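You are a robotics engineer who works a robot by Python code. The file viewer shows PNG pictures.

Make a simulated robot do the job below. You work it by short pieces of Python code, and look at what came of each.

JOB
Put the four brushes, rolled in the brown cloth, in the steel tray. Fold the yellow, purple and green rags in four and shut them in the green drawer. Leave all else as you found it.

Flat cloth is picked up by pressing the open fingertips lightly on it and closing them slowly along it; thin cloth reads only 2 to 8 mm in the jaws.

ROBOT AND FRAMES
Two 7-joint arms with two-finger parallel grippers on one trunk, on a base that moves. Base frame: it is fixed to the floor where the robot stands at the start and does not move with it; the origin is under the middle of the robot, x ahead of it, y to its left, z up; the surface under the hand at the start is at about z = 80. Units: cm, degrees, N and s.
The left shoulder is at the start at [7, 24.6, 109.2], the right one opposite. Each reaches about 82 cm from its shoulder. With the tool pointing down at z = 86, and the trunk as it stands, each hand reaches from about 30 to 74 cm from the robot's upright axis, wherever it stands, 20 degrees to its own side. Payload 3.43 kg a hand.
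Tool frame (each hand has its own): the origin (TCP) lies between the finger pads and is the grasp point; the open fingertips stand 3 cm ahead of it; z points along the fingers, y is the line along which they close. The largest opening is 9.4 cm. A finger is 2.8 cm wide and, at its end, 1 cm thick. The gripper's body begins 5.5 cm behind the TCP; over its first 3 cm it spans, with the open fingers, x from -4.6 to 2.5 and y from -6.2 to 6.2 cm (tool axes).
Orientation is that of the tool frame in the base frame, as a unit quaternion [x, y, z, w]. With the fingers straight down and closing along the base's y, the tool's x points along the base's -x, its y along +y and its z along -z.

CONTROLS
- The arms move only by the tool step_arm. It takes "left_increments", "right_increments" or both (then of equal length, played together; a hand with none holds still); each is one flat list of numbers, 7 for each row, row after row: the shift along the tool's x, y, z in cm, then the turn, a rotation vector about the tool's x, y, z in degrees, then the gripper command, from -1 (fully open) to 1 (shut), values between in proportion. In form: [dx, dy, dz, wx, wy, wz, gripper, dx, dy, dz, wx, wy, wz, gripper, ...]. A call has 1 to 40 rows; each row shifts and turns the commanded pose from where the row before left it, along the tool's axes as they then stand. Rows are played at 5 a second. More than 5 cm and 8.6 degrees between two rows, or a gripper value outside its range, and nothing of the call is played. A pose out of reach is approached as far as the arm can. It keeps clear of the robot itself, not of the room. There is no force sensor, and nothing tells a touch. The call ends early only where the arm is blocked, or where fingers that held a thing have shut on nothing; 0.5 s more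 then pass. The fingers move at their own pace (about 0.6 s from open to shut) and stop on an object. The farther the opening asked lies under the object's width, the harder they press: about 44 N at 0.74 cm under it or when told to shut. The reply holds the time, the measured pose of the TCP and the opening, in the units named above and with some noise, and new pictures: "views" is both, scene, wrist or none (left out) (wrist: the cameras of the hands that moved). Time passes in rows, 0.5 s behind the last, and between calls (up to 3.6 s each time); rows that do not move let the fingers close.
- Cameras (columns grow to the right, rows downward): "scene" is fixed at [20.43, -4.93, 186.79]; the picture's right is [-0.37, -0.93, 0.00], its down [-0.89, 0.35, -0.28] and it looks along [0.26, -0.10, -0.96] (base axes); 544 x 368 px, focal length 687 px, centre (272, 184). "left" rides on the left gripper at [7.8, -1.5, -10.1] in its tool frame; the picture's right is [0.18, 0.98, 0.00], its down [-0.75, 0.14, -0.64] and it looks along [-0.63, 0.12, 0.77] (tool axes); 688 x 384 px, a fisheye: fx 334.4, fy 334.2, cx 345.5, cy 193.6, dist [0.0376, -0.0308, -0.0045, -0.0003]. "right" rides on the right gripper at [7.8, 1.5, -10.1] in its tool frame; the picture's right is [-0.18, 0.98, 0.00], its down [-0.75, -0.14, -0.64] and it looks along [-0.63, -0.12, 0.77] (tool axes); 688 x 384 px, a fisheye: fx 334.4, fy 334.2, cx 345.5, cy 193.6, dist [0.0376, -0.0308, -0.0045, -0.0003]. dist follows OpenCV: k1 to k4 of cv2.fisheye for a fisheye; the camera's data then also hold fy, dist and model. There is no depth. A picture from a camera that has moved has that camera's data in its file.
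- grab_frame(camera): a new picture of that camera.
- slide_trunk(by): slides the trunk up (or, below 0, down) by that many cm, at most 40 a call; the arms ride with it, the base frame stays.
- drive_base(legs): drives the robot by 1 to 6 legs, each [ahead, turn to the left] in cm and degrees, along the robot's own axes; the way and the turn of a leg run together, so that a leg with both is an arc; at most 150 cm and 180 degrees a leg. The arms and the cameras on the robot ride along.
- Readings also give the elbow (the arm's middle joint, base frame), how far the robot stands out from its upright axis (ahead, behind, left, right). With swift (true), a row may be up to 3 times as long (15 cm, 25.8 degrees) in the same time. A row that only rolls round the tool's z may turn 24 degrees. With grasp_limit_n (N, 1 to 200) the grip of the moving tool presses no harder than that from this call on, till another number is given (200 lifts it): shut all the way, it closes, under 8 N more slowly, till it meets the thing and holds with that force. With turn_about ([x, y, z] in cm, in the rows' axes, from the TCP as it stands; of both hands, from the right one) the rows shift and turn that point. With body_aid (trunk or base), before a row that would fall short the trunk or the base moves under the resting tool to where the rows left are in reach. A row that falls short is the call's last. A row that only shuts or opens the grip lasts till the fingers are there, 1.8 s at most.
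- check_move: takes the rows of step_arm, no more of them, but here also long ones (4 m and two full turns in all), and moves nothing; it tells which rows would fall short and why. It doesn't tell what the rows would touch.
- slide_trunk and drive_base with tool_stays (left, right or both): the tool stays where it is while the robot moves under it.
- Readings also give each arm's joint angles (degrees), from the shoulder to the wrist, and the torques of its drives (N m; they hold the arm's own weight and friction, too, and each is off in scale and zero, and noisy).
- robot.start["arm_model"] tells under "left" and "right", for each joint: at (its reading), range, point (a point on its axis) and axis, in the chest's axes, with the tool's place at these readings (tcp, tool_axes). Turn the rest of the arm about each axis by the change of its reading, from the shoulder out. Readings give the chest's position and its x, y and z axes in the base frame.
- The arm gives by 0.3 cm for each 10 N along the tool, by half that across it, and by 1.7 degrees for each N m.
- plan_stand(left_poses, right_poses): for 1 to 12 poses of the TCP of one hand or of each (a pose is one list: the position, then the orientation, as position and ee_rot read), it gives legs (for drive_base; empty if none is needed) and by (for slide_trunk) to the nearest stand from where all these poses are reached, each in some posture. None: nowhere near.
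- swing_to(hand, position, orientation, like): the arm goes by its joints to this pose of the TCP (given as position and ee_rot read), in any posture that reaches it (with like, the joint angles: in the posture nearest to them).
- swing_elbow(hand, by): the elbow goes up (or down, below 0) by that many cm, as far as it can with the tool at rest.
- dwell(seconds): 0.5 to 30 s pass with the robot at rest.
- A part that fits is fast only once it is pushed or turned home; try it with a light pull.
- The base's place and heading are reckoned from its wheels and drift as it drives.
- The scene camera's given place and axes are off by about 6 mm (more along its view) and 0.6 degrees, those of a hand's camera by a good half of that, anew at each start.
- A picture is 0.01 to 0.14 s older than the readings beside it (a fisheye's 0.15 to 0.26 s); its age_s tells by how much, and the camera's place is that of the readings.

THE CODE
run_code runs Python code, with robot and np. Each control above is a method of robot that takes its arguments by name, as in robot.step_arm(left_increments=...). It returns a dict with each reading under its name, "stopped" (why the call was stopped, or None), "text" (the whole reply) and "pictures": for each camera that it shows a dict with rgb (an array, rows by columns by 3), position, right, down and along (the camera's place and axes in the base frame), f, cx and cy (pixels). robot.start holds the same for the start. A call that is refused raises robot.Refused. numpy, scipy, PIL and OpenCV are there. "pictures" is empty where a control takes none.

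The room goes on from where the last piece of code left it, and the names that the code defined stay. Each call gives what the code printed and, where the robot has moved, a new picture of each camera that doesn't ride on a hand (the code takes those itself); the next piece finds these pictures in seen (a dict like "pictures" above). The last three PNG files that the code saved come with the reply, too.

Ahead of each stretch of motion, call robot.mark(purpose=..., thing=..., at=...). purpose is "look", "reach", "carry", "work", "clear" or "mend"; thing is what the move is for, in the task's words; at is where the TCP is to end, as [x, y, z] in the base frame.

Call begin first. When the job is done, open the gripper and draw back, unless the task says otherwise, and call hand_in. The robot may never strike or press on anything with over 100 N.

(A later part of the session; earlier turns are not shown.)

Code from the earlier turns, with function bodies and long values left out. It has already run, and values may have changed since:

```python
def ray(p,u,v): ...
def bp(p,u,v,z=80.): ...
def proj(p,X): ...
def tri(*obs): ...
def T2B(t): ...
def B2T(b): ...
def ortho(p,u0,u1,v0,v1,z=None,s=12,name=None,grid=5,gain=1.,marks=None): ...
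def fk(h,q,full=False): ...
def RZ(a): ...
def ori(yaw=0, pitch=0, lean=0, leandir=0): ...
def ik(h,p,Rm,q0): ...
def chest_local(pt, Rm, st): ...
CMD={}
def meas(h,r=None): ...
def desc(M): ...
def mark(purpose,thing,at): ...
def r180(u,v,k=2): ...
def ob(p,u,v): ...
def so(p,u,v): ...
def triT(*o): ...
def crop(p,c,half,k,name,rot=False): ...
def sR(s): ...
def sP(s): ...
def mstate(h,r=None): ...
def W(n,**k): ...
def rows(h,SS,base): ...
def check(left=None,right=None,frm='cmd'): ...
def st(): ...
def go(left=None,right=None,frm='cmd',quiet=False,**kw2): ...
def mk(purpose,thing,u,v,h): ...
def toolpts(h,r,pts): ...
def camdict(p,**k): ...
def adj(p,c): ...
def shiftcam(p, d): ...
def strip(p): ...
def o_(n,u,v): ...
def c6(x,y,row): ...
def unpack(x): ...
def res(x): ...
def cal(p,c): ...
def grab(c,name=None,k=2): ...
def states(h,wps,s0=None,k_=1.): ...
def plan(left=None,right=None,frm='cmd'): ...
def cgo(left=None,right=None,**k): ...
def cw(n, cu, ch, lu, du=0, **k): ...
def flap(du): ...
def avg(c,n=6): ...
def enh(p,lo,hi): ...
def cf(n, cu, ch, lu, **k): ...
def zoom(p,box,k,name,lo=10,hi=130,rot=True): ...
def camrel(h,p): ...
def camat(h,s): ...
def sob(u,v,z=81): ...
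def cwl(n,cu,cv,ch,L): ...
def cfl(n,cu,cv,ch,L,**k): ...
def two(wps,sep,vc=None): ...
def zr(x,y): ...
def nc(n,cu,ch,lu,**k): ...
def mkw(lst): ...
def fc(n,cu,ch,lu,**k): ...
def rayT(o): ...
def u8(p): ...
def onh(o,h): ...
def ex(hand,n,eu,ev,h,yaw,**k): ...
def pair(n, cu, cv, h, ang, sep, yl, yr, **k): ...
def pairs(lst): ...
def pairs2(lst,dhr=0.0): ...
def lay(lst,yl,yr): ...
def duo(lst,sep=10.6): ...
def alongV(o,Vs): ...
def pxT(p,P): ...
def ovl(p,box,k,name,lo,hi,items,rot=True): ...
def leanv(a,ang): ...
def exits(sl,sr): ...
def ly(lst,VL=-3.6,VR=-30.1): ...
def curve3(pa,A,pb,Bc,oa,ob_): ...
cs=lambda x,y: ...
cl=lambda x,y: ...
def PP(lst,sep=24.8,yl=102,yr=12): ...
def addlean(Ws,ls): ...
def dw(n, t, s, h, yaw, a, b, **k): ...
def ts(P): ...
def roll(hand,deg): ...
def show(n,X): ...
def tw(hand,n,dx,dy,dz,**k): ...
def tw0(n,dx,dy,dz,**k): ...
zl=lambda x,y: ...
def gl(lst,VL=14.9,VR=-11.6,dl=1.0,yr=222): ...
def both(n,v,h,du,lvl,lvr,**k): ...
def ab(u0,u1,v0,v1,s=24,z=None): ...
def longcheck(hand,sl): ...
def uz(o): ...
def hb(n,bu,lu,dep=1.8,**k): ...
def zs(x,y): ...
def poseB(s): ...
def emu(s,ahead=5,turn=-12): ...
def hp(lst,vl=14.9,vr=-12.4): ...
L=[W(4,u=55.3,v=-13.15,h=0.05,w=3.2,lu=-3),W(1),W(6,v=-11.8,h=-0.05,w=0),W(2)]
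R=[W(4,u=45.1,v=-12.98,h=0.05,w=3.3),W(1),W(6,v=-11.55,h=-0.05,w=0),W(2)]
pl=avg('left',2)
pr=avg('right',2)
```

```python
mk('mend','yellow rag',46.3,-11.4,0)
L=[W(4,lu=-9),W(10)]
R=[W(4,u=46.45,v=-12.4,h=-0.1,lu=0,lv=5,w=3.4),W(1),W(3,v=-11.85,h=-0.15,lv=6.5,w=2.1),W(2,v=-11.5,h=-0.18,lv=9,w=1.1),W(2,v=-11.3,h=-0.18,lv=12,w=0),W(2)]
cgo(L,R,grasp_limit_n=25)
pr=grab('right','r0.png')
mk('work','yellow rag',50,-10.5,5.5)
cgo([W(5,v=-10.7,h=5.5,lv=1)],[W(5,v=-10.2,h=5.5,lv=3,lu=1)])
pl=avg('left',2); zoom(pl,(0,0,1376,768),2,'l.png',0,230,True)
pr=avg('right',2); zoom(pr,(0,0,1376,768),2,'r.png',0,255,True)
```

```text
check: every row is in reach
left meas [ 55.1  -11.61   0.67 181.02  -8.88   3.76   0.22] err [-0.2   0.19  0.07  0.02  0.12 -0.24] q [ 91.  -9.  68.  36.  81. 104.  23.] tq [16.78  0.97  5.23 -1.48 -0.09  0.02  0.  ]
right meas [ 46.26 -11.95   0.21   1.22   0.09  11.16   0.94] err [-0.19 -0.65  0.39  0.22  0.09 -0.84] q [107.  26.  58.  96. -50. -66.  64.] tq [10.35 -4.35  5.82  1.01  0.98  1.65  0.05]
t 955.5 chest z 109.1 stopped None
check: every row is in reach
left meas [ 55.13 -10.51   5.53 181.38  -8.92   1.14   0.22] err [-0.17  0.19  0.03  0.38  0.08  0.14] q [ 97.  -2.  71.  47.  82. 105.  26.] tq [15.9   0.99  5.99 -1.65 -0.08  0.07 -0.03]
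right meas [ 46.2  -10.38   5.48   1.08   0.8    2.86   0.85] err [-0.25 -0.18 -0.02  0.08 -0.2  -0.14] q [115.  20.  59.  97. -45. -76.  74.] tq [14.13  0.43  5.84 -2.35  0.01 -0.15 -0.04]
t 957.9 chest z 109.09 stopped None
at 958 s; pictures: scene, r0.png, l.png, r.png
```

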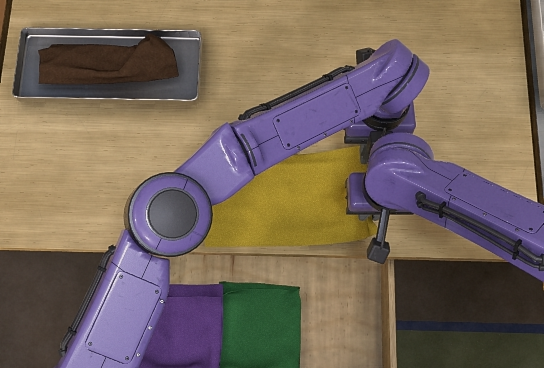

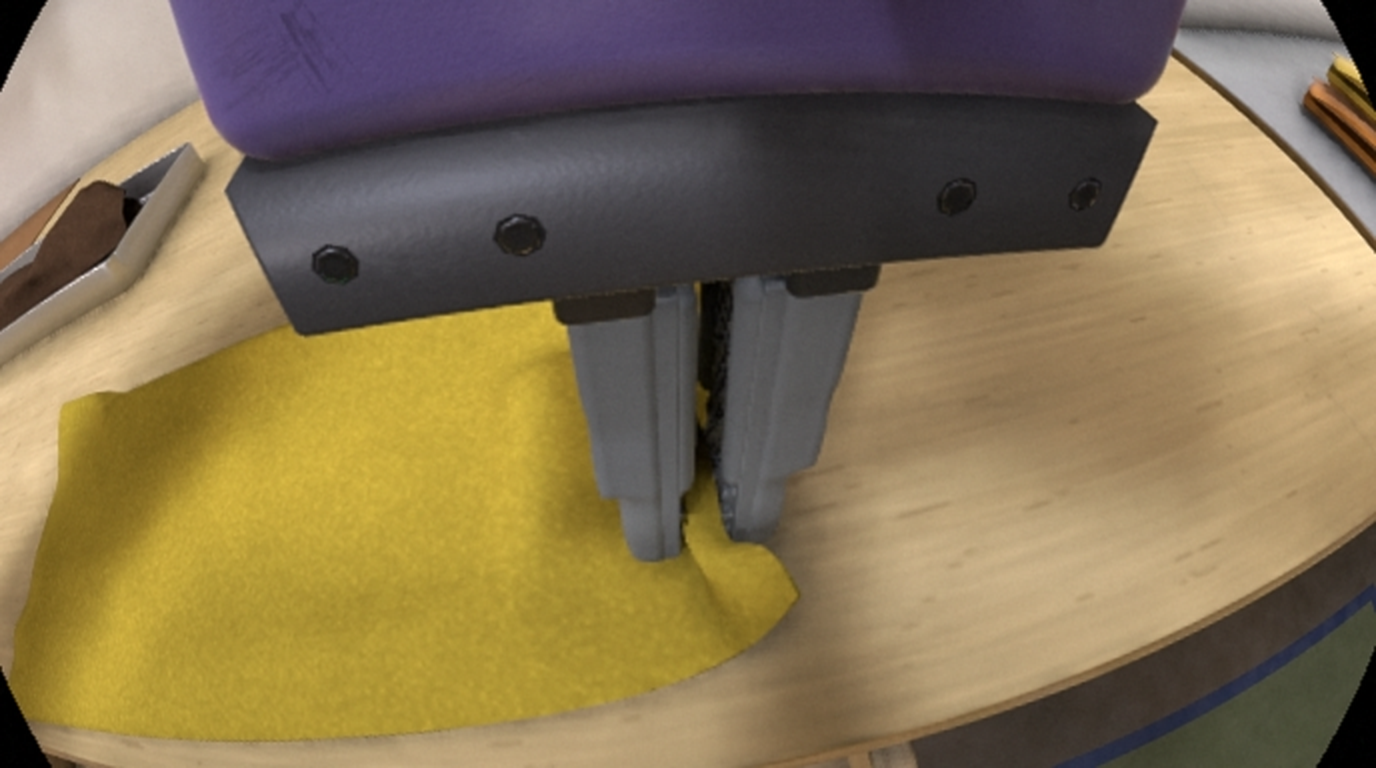

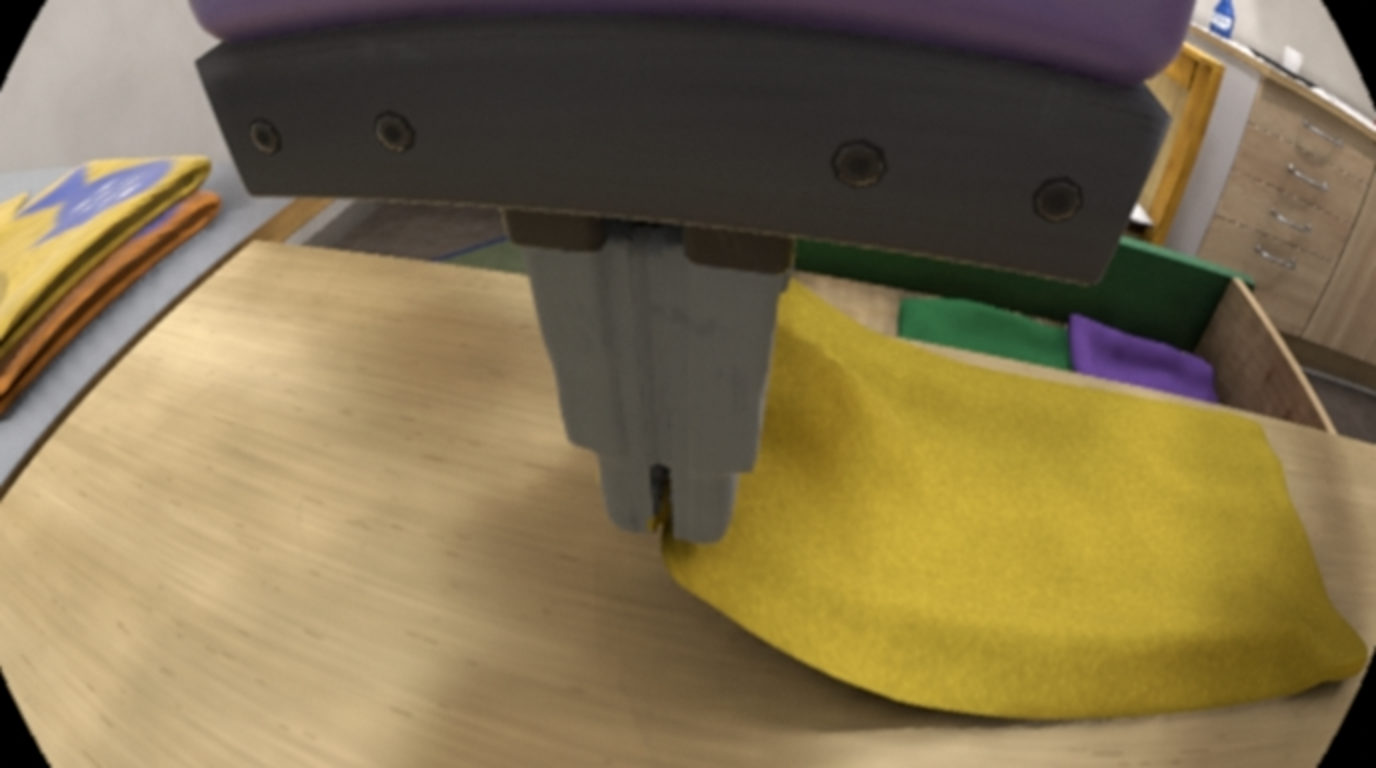

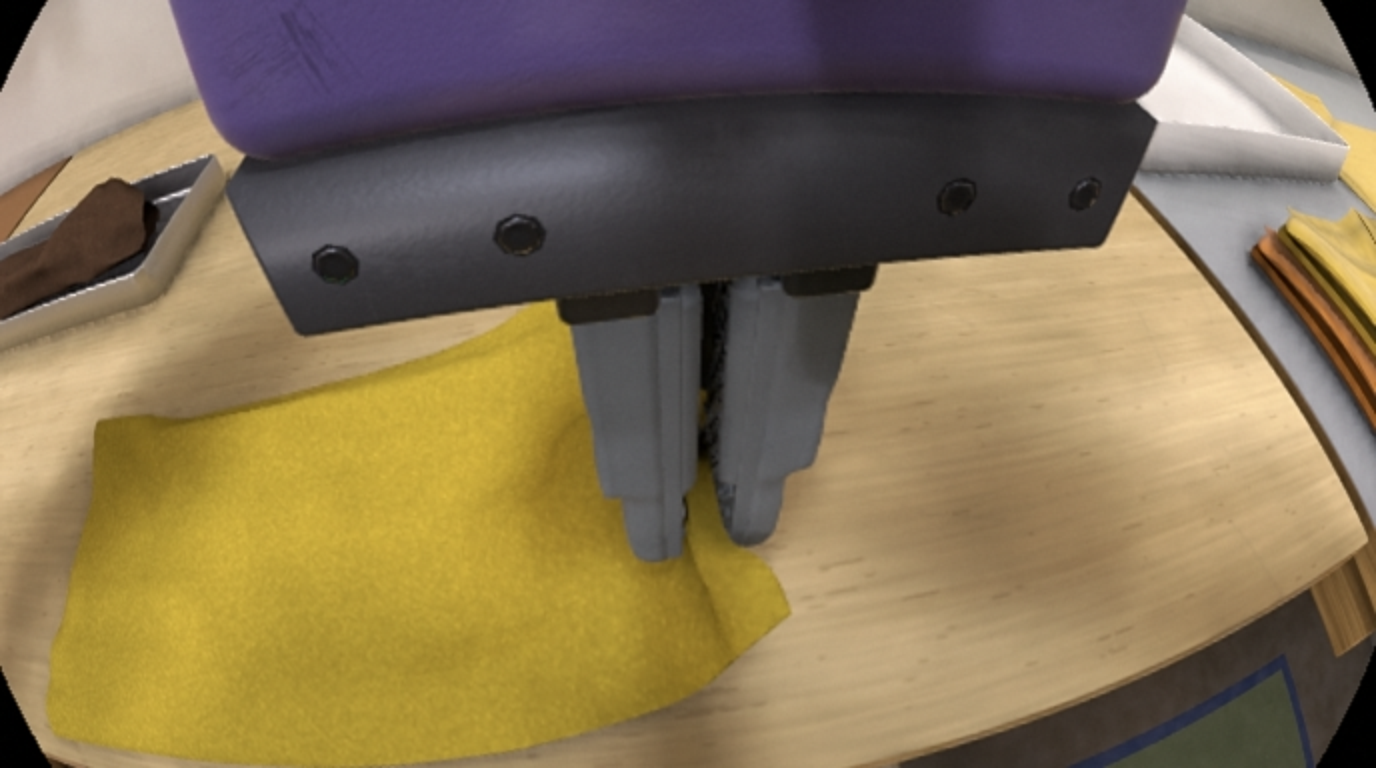

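```python
mk('work','yellow rag',50,10.5,6.5)
L=[W(3,u=55.2,v=-6.7,h=10.0,lv=0),W(3,u=55.1,v=-0.2,h=12,lv=0),W(3,u=55,v=6.3,h=10.2),W(3,u=54.9,v=10.4,h=6.5,lv=0)]
R=[W(3,u=46.3,v=-6.2,h=10.0,lv=4,lu=2),W(3,u=46.1,v=0.2,h=12,lv=6),W(3,u=45.9,v=6.5,h=10.2,lv=8),W(3,u=45.8,v=10.4,h=6.5,lv=10)]
cgo(L,R)
pl=avg('left',2); zoom(pl,(0,0,1376,768),2,'l.png',0,230,True)
pr=avg('right',2); zoom(pr,(0,0,1376,768),2,'r.png',0,255,True)
ab(37,61,-4,20,z=80.3)
```

```text
check: every row is in reach
left meas [ 54.58  10.71   6.48 181.25  -9.05   0.07   0.22] err [-0.32  0.31 -0.02  0.25 -0.05  0.07] q [106.  40.  68.  89.  79. 100.  27.] tq [14.6  -1.18  8.3  -1.18  0.03  0.15 -0.06]
right meas [45.52 10.29  6.43  1.    1.99 10.04  0.85] err [-0.28 -0.11 -0.07 -0.   -0.01  0.04] q [112.  -8.  66.  78. -40. -71.  82.] tq [13.67  3.06  5.57 -2.8   0.05 -0.03 -0.03]
t 961.4 chest z 109.11 stopped None
at 961 s; pictures: scene, ab.png, l.png, r.png
```

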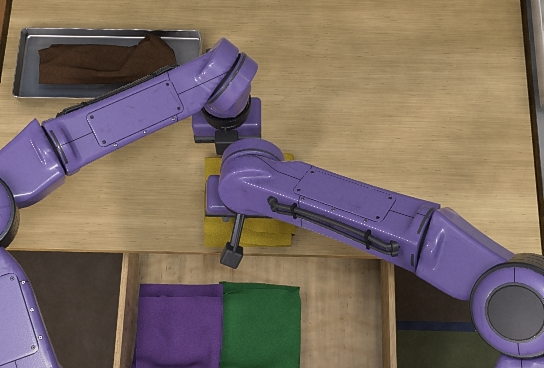

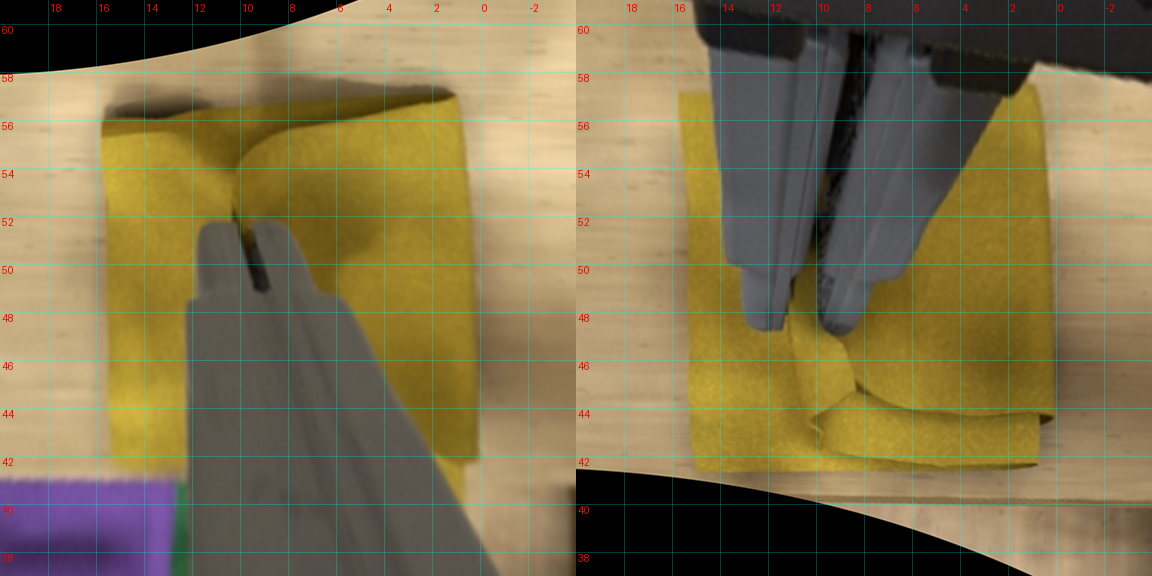

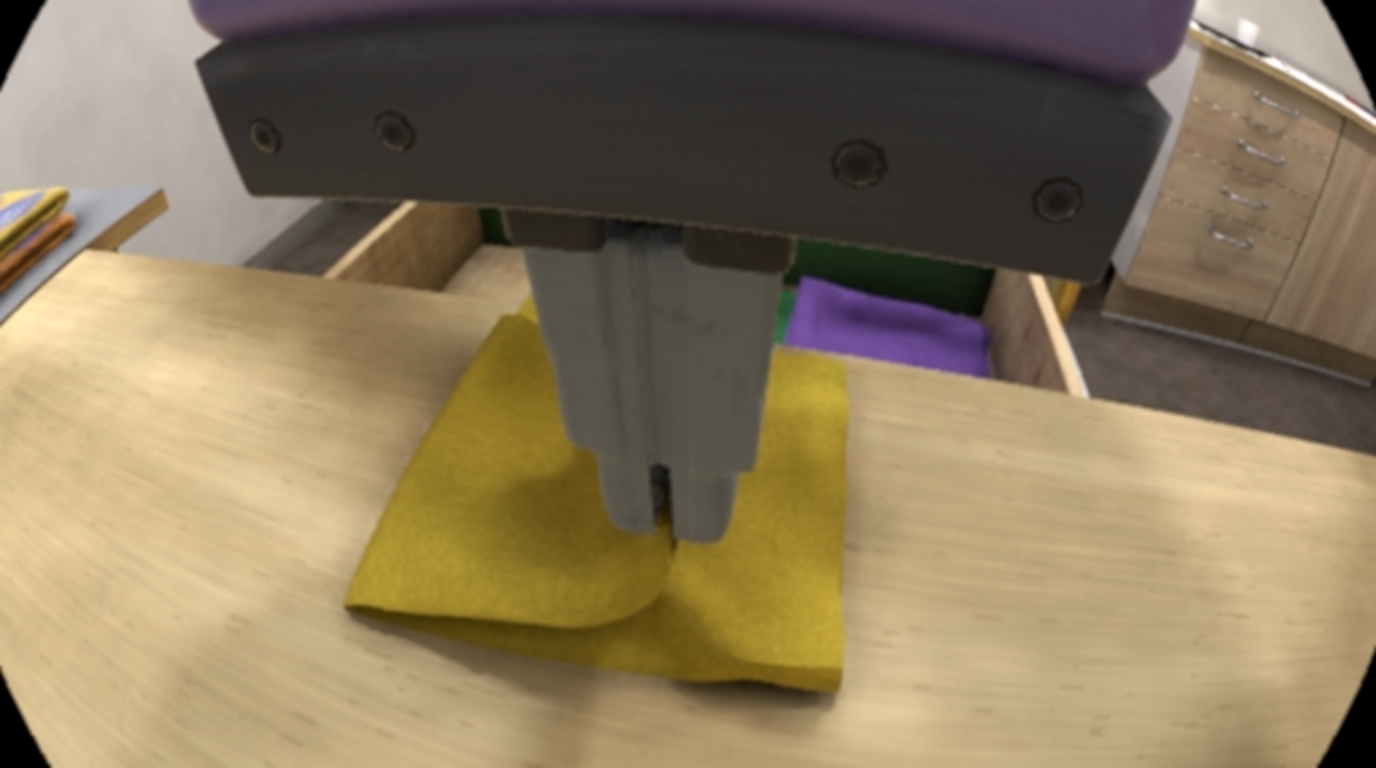

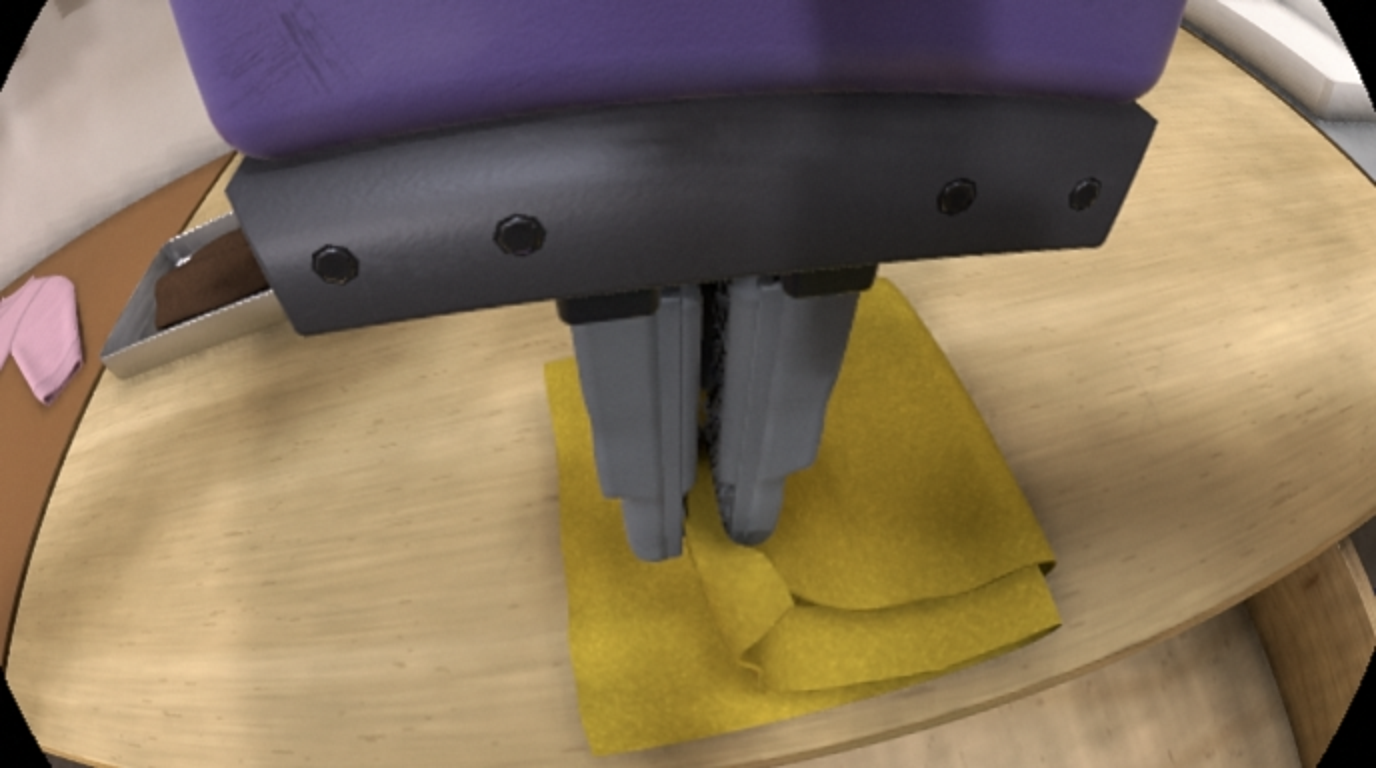

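```python
mk('work','yellow rag',50,12,1.3)
L=[W(3,v=12.0,h=3.2),W(3,u=54.8,v=12.3,h=1.3),W(3,v=13.0,h=1.5,w=2.6),W(3,v=14.2,h=1.6),W(3,v=14.5,h=6,w=3.8)]
R=[W(3,v=11.8,h=3.2,lv=10),W(3,u=45.7,v=12.0,h=1.3,lv=10),W(3,v=12.3,h=1.4,w=3.0,lv=10),W(3,v=14.2,h=1.5,lv=12),W(3,v=14.2,h=6,lv=12,w=3.8)]
cgo(L,R)
pl=avg('left',2); zoom(pl,(0,0,1376,768),2,'l.png',0,230,True)
pr=avg('right',2); zoom(pr,(0,0,1376,768),2,'r.png',0,255,True)
ab(37,61,-4,20,z=80.6)
```

```text
check: every row is in reach
left meas [ 54.52  14.75   6.09 181.13  -9.27   0.03   3.77] err [-0.28  0.25  0.09  0.13 -0.27  0.03] q [107.  46.  66.  92.  78. 100.  24.] tq [13.97 -1.84  8.34 -1.   -0.07  0.13 -0.04]
right meas [45.49 14.09  5.93  1.09  1.72 11.86  3.86] err [-0.21 -0.11 -0.07  0.09 -0.28 -0.14] q [109. -14.  67.  72. -40. -71.  82.] tq [12.91  2.24  5.4  -3.03  0.14 -0.06 -0.03]
t 965.2 chest z 109.1 stopped None
at 965 s; pictures: scene, ab.png, l.png, r.png
```

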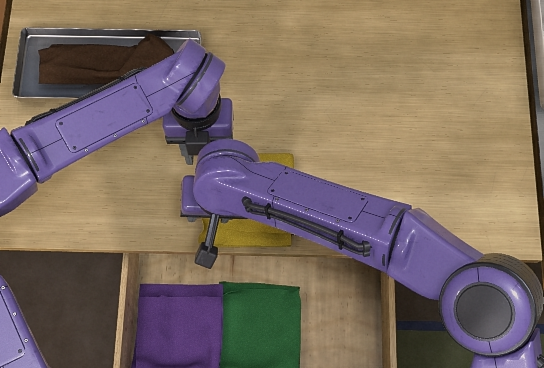

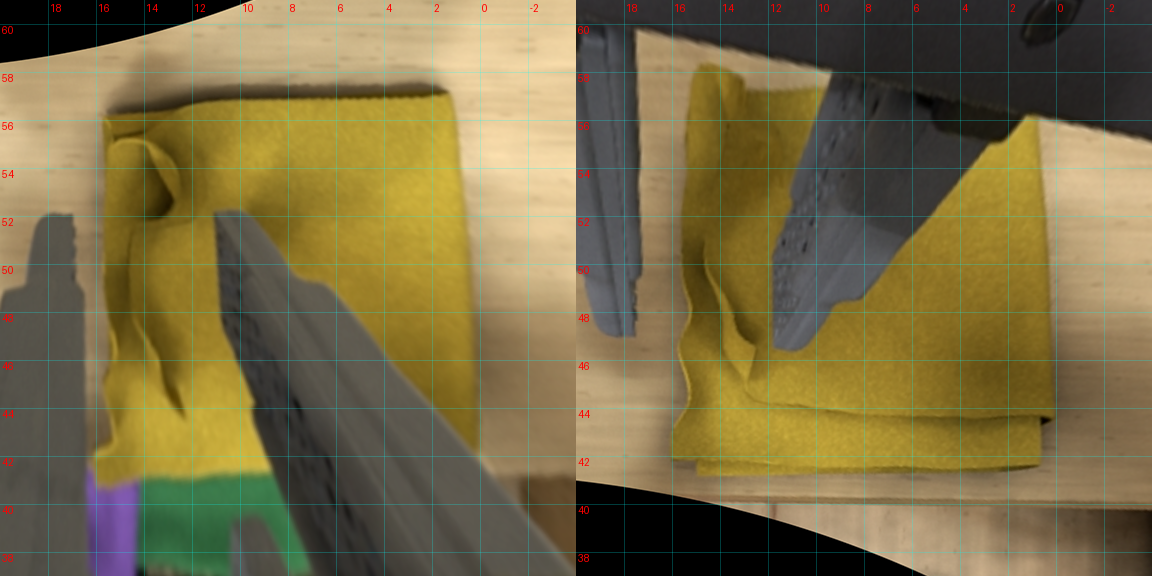

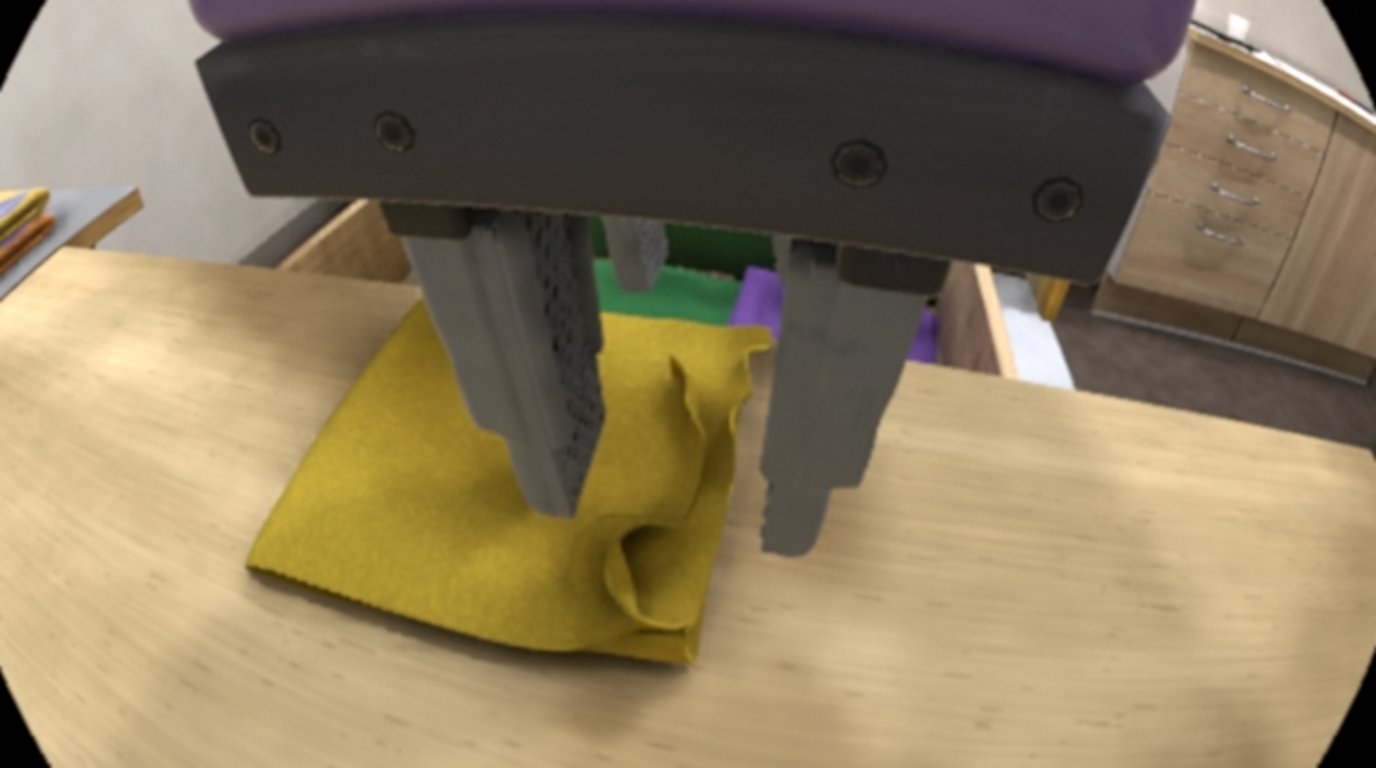

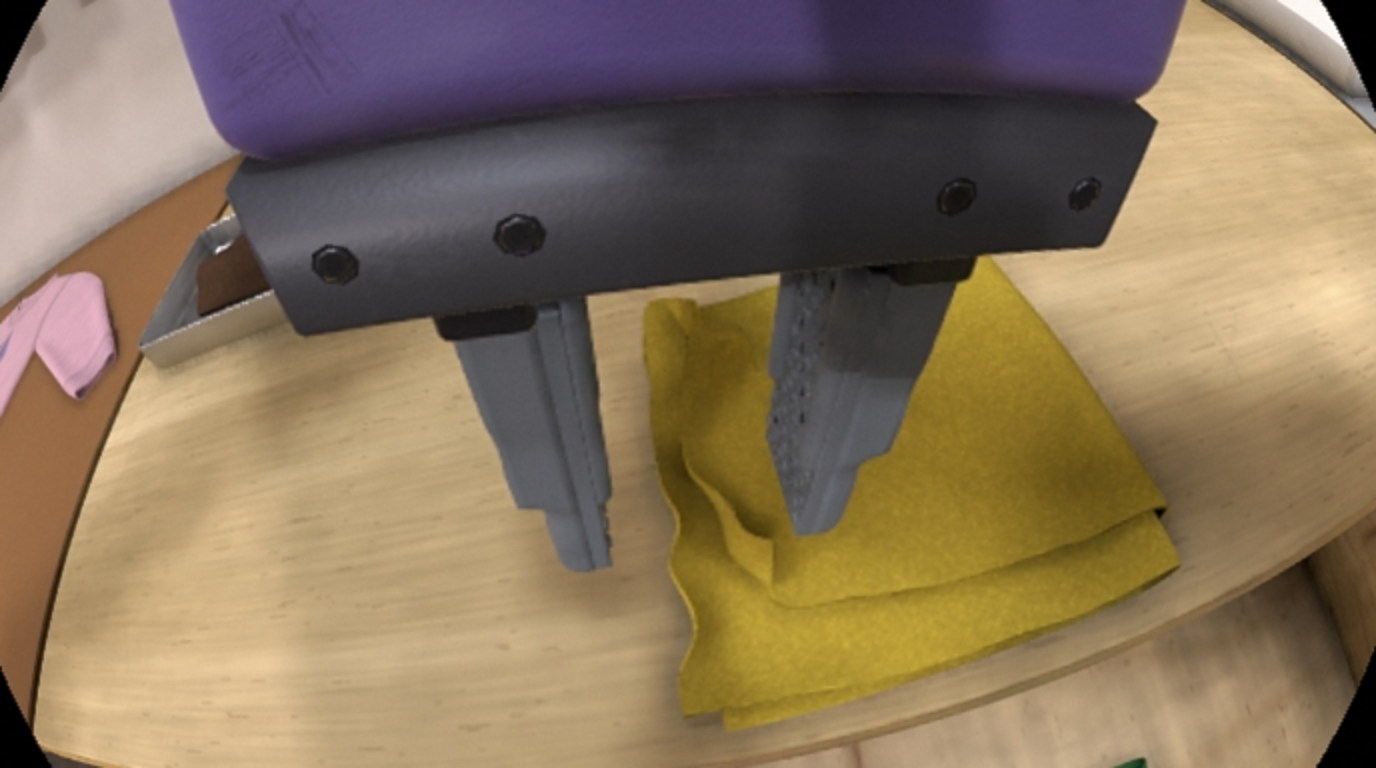

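```python
mk('mend','yellow rag',50,14.6,0.6)
L=[W(4,u=53.9,v=10.2,h=2.5,w=0,lu=-9),W(2,v=10.3,h=1.15),W(5,v=14.3,h=1.05),W(2,h=0.75),W(1),W(3,h=5.5)]
R=[W(4,u=45.6,v=10.2,h=2.5,w=0,lv=4,lu=4),W(2,v=10.4,h=0.95),W(5,v=14.5,h=0.85,lv=4),W(2,h=0.55),W(1),W(3,h=5.5,lv=10)]
r=check(L,R)
```

```text
check: every row is in reach
at 965 s; pictures: scene
```

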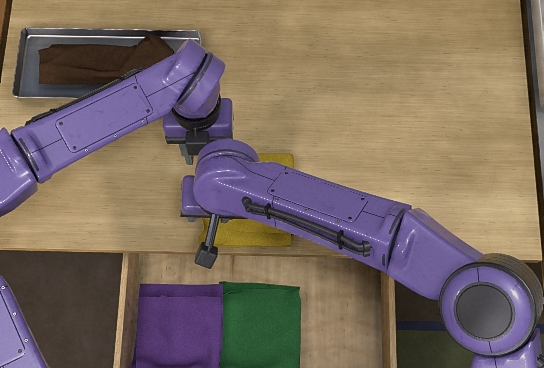

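```python
L[-1]=W(3,h=5.5,w=3.8);R[-1]=W(3,h=5.5,lv=10,w=3.8)
go(L,R)
pl=avg('left',2); zoom(pl,(0,0,1376,768),2,'l.png',0,230,True)
pr=avg('right',2); zoom(pr,(0,0,1376,768),2,'r.png',0,255,True)
ab(37,61,-4,20,z=80.6)
```

```text
left meas [ 53.61  14.55   5.5  181.13  -9.16   0.06   3.82] err [-0.29  0.25 -0.    0.13 -0.16  0.06] q [107.  47.  65.  94.  78.  99.  26.] tq [13.96 -1.36  8.03 -1.09  0.    0.16 -0.04]
right meas [45.34 14.42  5.41  1.    4.04  9.76  3.78] err [-0.26 -0.08 -0.09 -0.    0.04 -0.24] q [108. -15.  69.  72. -45. -72.  87.] tq [12.58  2.88  5.77 -2.41 -0.08 -0.11  0.01]
t 969.2 chest z 109.1 stopped None
at 969 s; pictures: scene, ab.png, l.png, r.png
```

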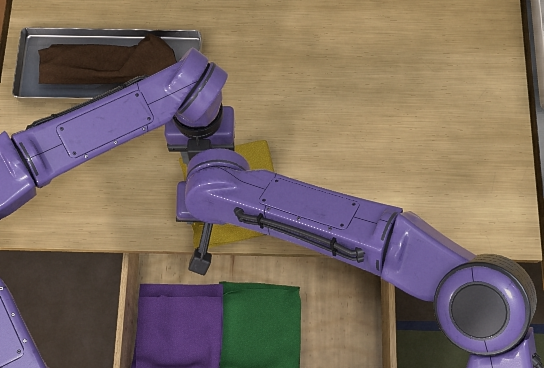

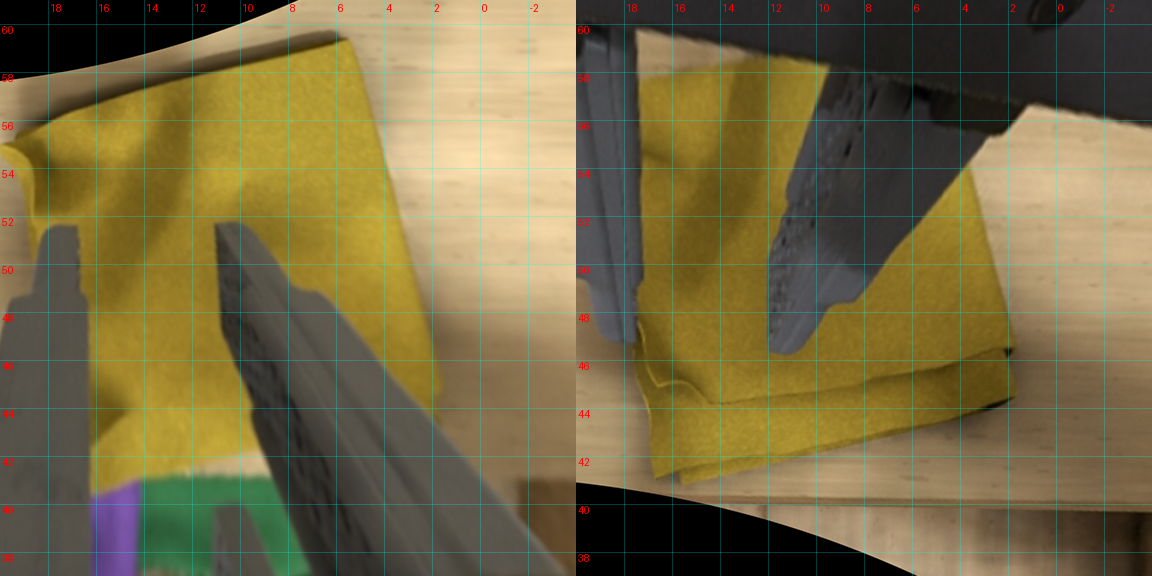

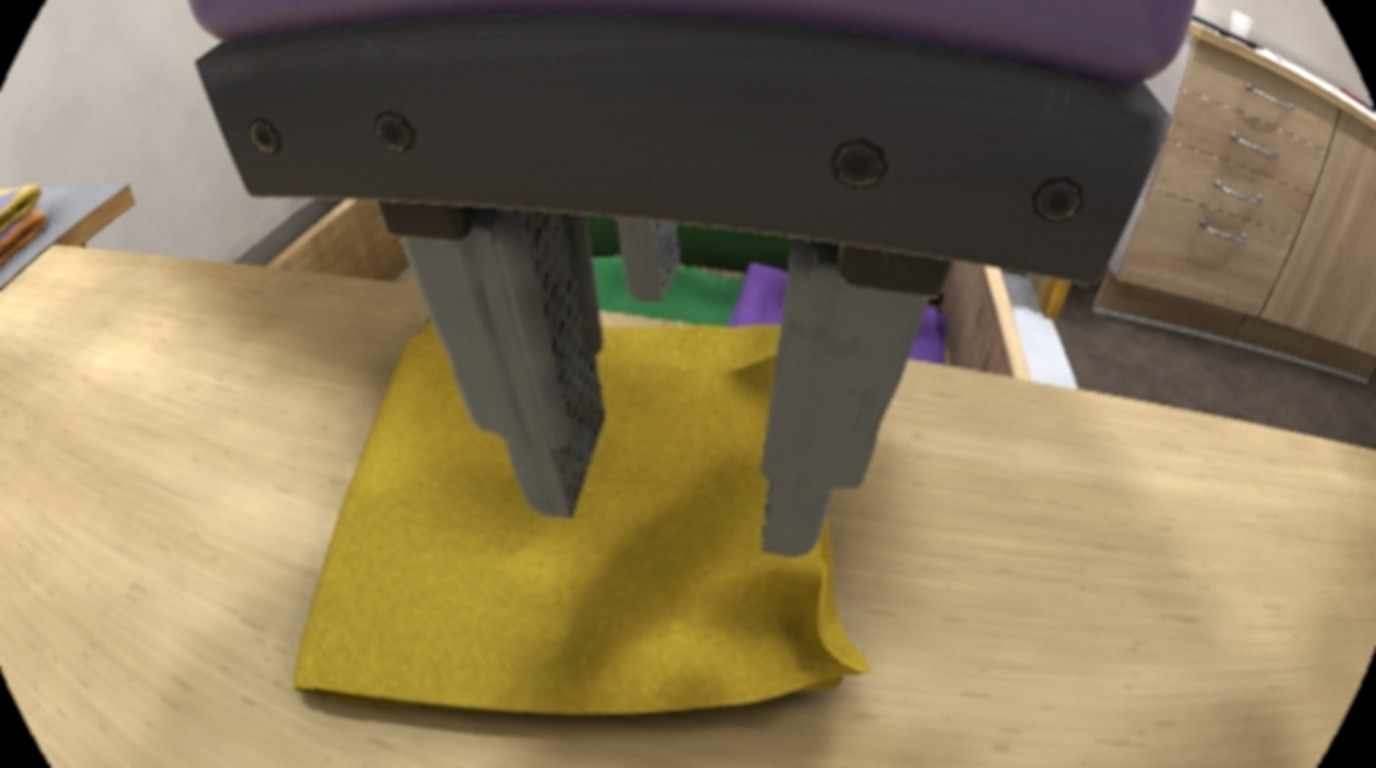

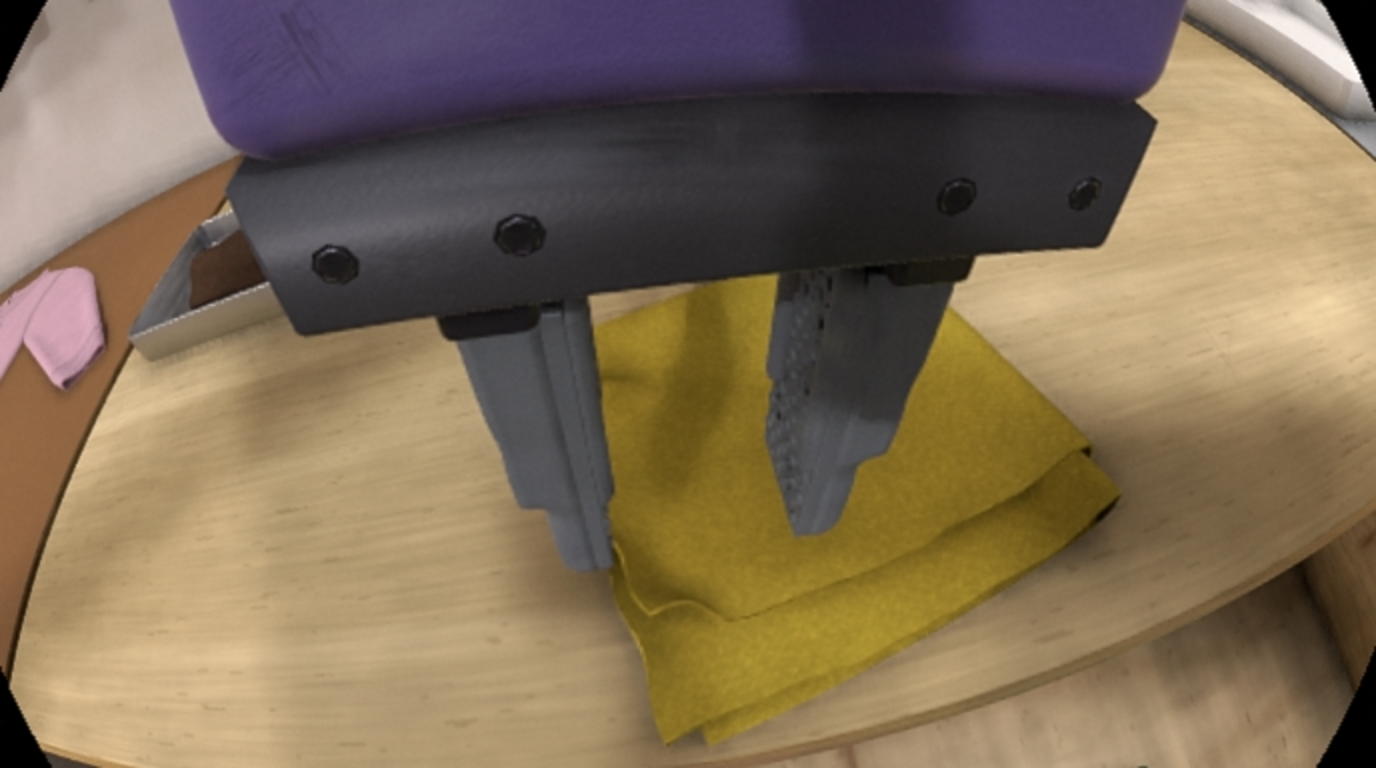

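```python
nS=np.array([np.cos(np.radians(103.9)),np.sin(np.radians(103.9))]); cS=np.array([51.8,3.55])
p0=cS+1.65*nS+np.array([0.3,-0.25])
longcheck('left',[[52,5,4,194,0,8,4],[51,8,18,190,0,0,0],[36,-5,18,90,0,0,0],[33.5,-6,8,90,0,0,0],[38.4,-7,5,90,0,0,0],[30,-7,-3,90,0,0,0],[23.7,-7,-9.7,90,0,0,0],[22.9,-7,-9.5,90,-5,0,0],[26,-5,1,90,-3,0,0]])
mk('reach','yellow rag',p0[0],p0[1],3.5)
R=[W(4,u=41.5,v=9,h=6.5,lv=6,lu=6),W(6,u=38.5,v=0,h=5,lv=0,lu=14,yaw=13,w=8)]
L=[W(4,u=53.5,v=11,h=6,lu=-6),W(6,u=p0[0],v=p0[1],h=3.5,yaw=194,**leanv(8,103.9),w=4.7)]
r=check(L,R)
```

```text
left hand would fall short: row 1, 2, 3, 4, 5, 6, 7, 8, 9 (row 1: the arm would meet the other arm; short by 5.1 cm and 9.0 degrees; another posture of the arm reaches the last pose; with body_aid the robot looks for a place from which the rows are in reach)
check: every row is in reach
at 969 s; pictures: scene
```

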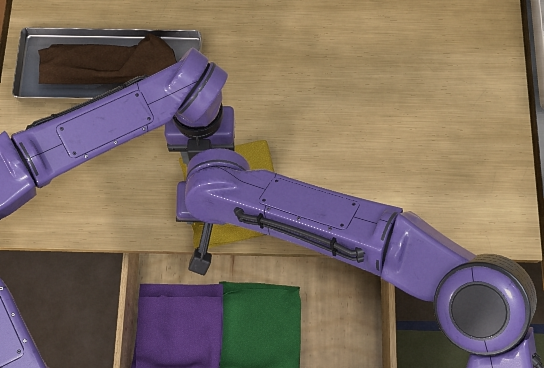

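```python
R=[W(4,u=41.5,v=9,h=6,lv=6,lu=10),W(6,u=37.5,v=1.5,h=3.5,lv=4,lu=32,yaw=13,w=8.5)]
cgo(L,R)
pl=avg('left',2); zoom(pl,(0,0,1376,768),2,'l.png',0,230,True)
pr=avg('right',2); zoom(pr,(0,0,1376,768),2,'r.png',0,255,True)
ortho(enh(pl,0,230),38,62,-3,21,s=32,grid=2,name='a.png',z=80.6)
```

```text
check: every row is in reach
left meas [ 51.45   5.07   3.54 194.14  -1.89   7.47   4.7 ] err [-0.26  0.16  0.04  0.14  0.03 -0.3 ] q [104.  30.  67.  94.  72.  97.  57.] tq [13.66  0.11  8.14 -0.65 -0.3  -0.02 -0.01]
right meas [37.24  1.41  3.43 13.21 31.82  3.86  8.5 ] err [-0.26 -0.09 -0.07  0.21 -0.18 -0.14] q [132.  -4.  56. 126. -97. -55. 129.] tq [ 9.63  3.45  2.85 -2.13 -0.44 -0.58  0.03]
t 971.8 chest z 109.03 stopped None
at 972 s; pictures: scene, l.png, r.png, a.png
```

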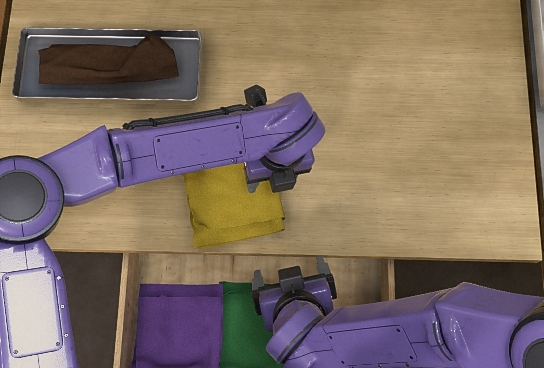

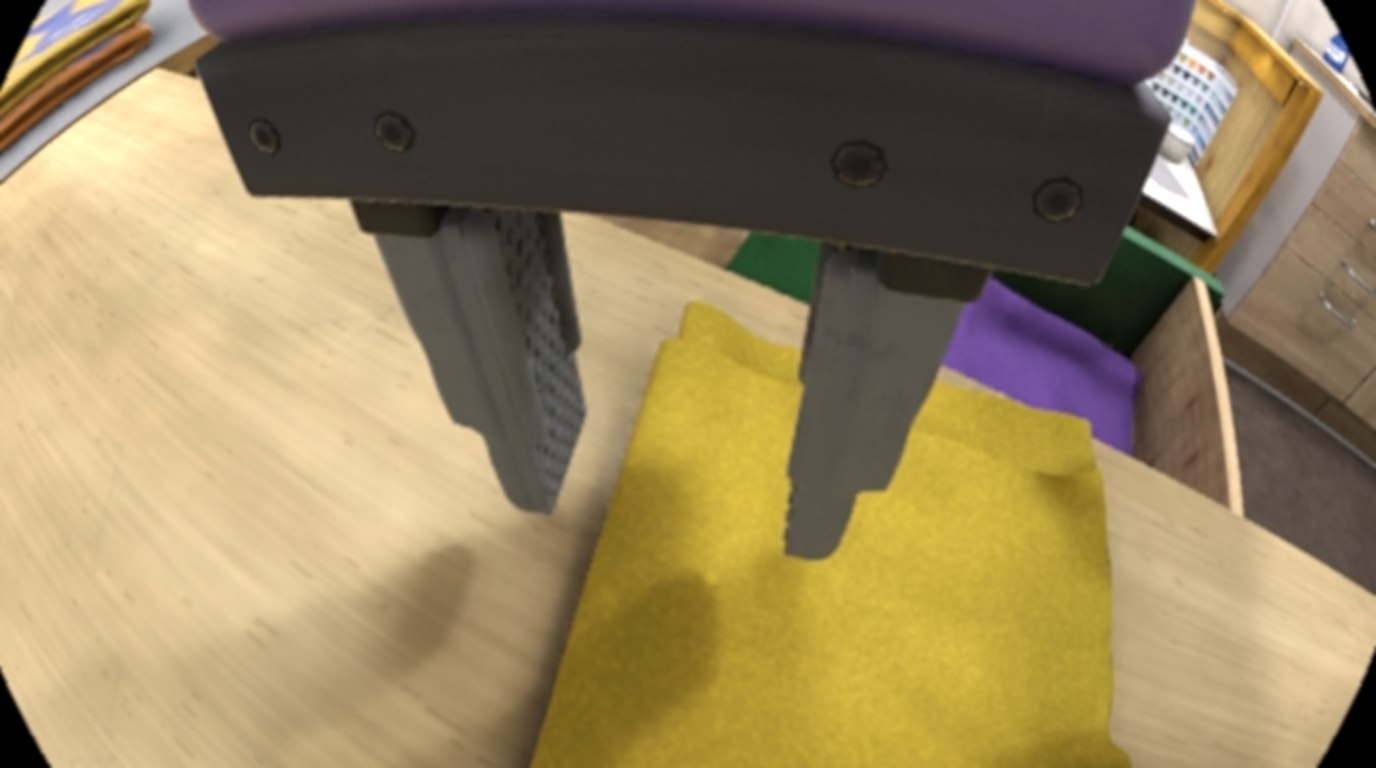

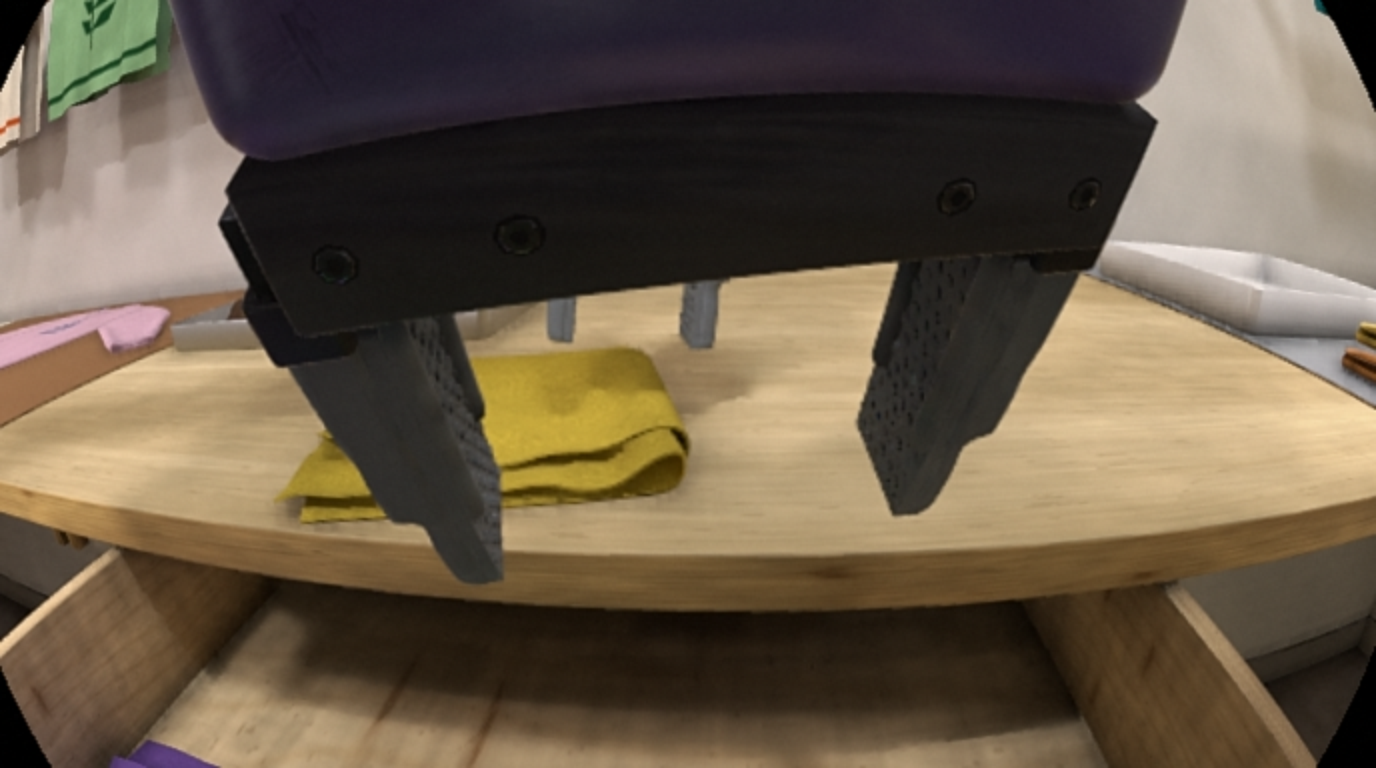

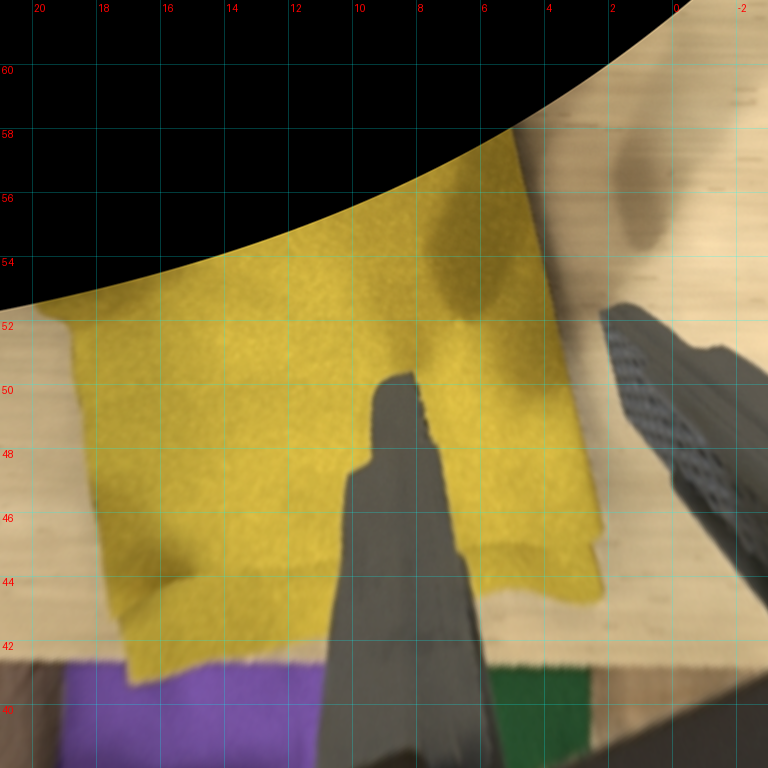

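```python
p0=CMD['left'][:2].copy()
def q(d): return dict(u=p0[0]+d*nS[0],v=p0[1]+d*nS[1])
mk('reach','yellow rag',*(p0+1.9*nS),0.15)
L=[W(4,h=0.12),W(1),W(3,**q(0.8),w=3.2,**leanv(9.5,103.9)),W(2,**q(1.35),w=2.1,**leanv(12,103.9)),W(3,**q(1.9),w=0,**leanv(14,103.9)),W(2)]
cgo(L,None,grasp_limit_n=25)
pr=avg('right',3); zoom(pr,(420,260,820,560),5,'r0.png',0,255,True)
mk('carry','yellow rag',*(p0+2.5*nS),4)
cgo([W(4,**q(2.3),h=3.5,**leanv(4,103.9))],None)
pr=avg('right',3); zoom(pr,(420,260,820,560),5,'r.png',0,255,True)
pl=avg('left',2); zoom(pl,(0,0,1376,768),2,'l.png',0,230,True)
```

```text
check: every row is in reach
left meas [ 51.06   6.96   0.56 194.33  -3.22  13.58   0.46] err [-0.19  0.21  0.44  0.33  0.14 -0.01] q [103.  27.  63.  92.  70.  99.  56.] tq [11.12 -1.1   5.54 -0.23  0.3  -0.09 -0.05]
right meas [37.18  1.41  3.44 13.21 31.85  3.75  8.5 ] err [-0.32 -0.09 -0.06  0.21 -0.15 -0.25] q [132.  -5.  56. 126. -97. -55. 129.] tq [ 9.04  3.52  3.   -2.43 -0.31 -0.5  -0.03]
t 975.0 chest z 109.04 stopped None
check: every row is in reach
left meas [ 50.88   7.32   3.59 194.27  -0.98   4.02   0.34] err [-0.27  0.19  0.09  0.27 -0.02  0.14] q [105.  37.  67. 101.  71.  94.  58.] tq [14.04  0.4   8.44 -0.98 -0.2   0.07 -0.03]
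right meas [37.24  1.38  3.43 13.09 31.82  3.83  8.5 ] err [-0.26 -0.12 -0.07  0.09 -0.18 -0.17] q [132.  -4.  56. 126. -97. -55. 129.] tq [ 9.38  3.42  3.02 -2.24 -0.38 -0.52  0.  ]
t 976.6 chest z 109.03 stopped None
at 977 s; pictures: scene, r0.png, r.png, l.png
```

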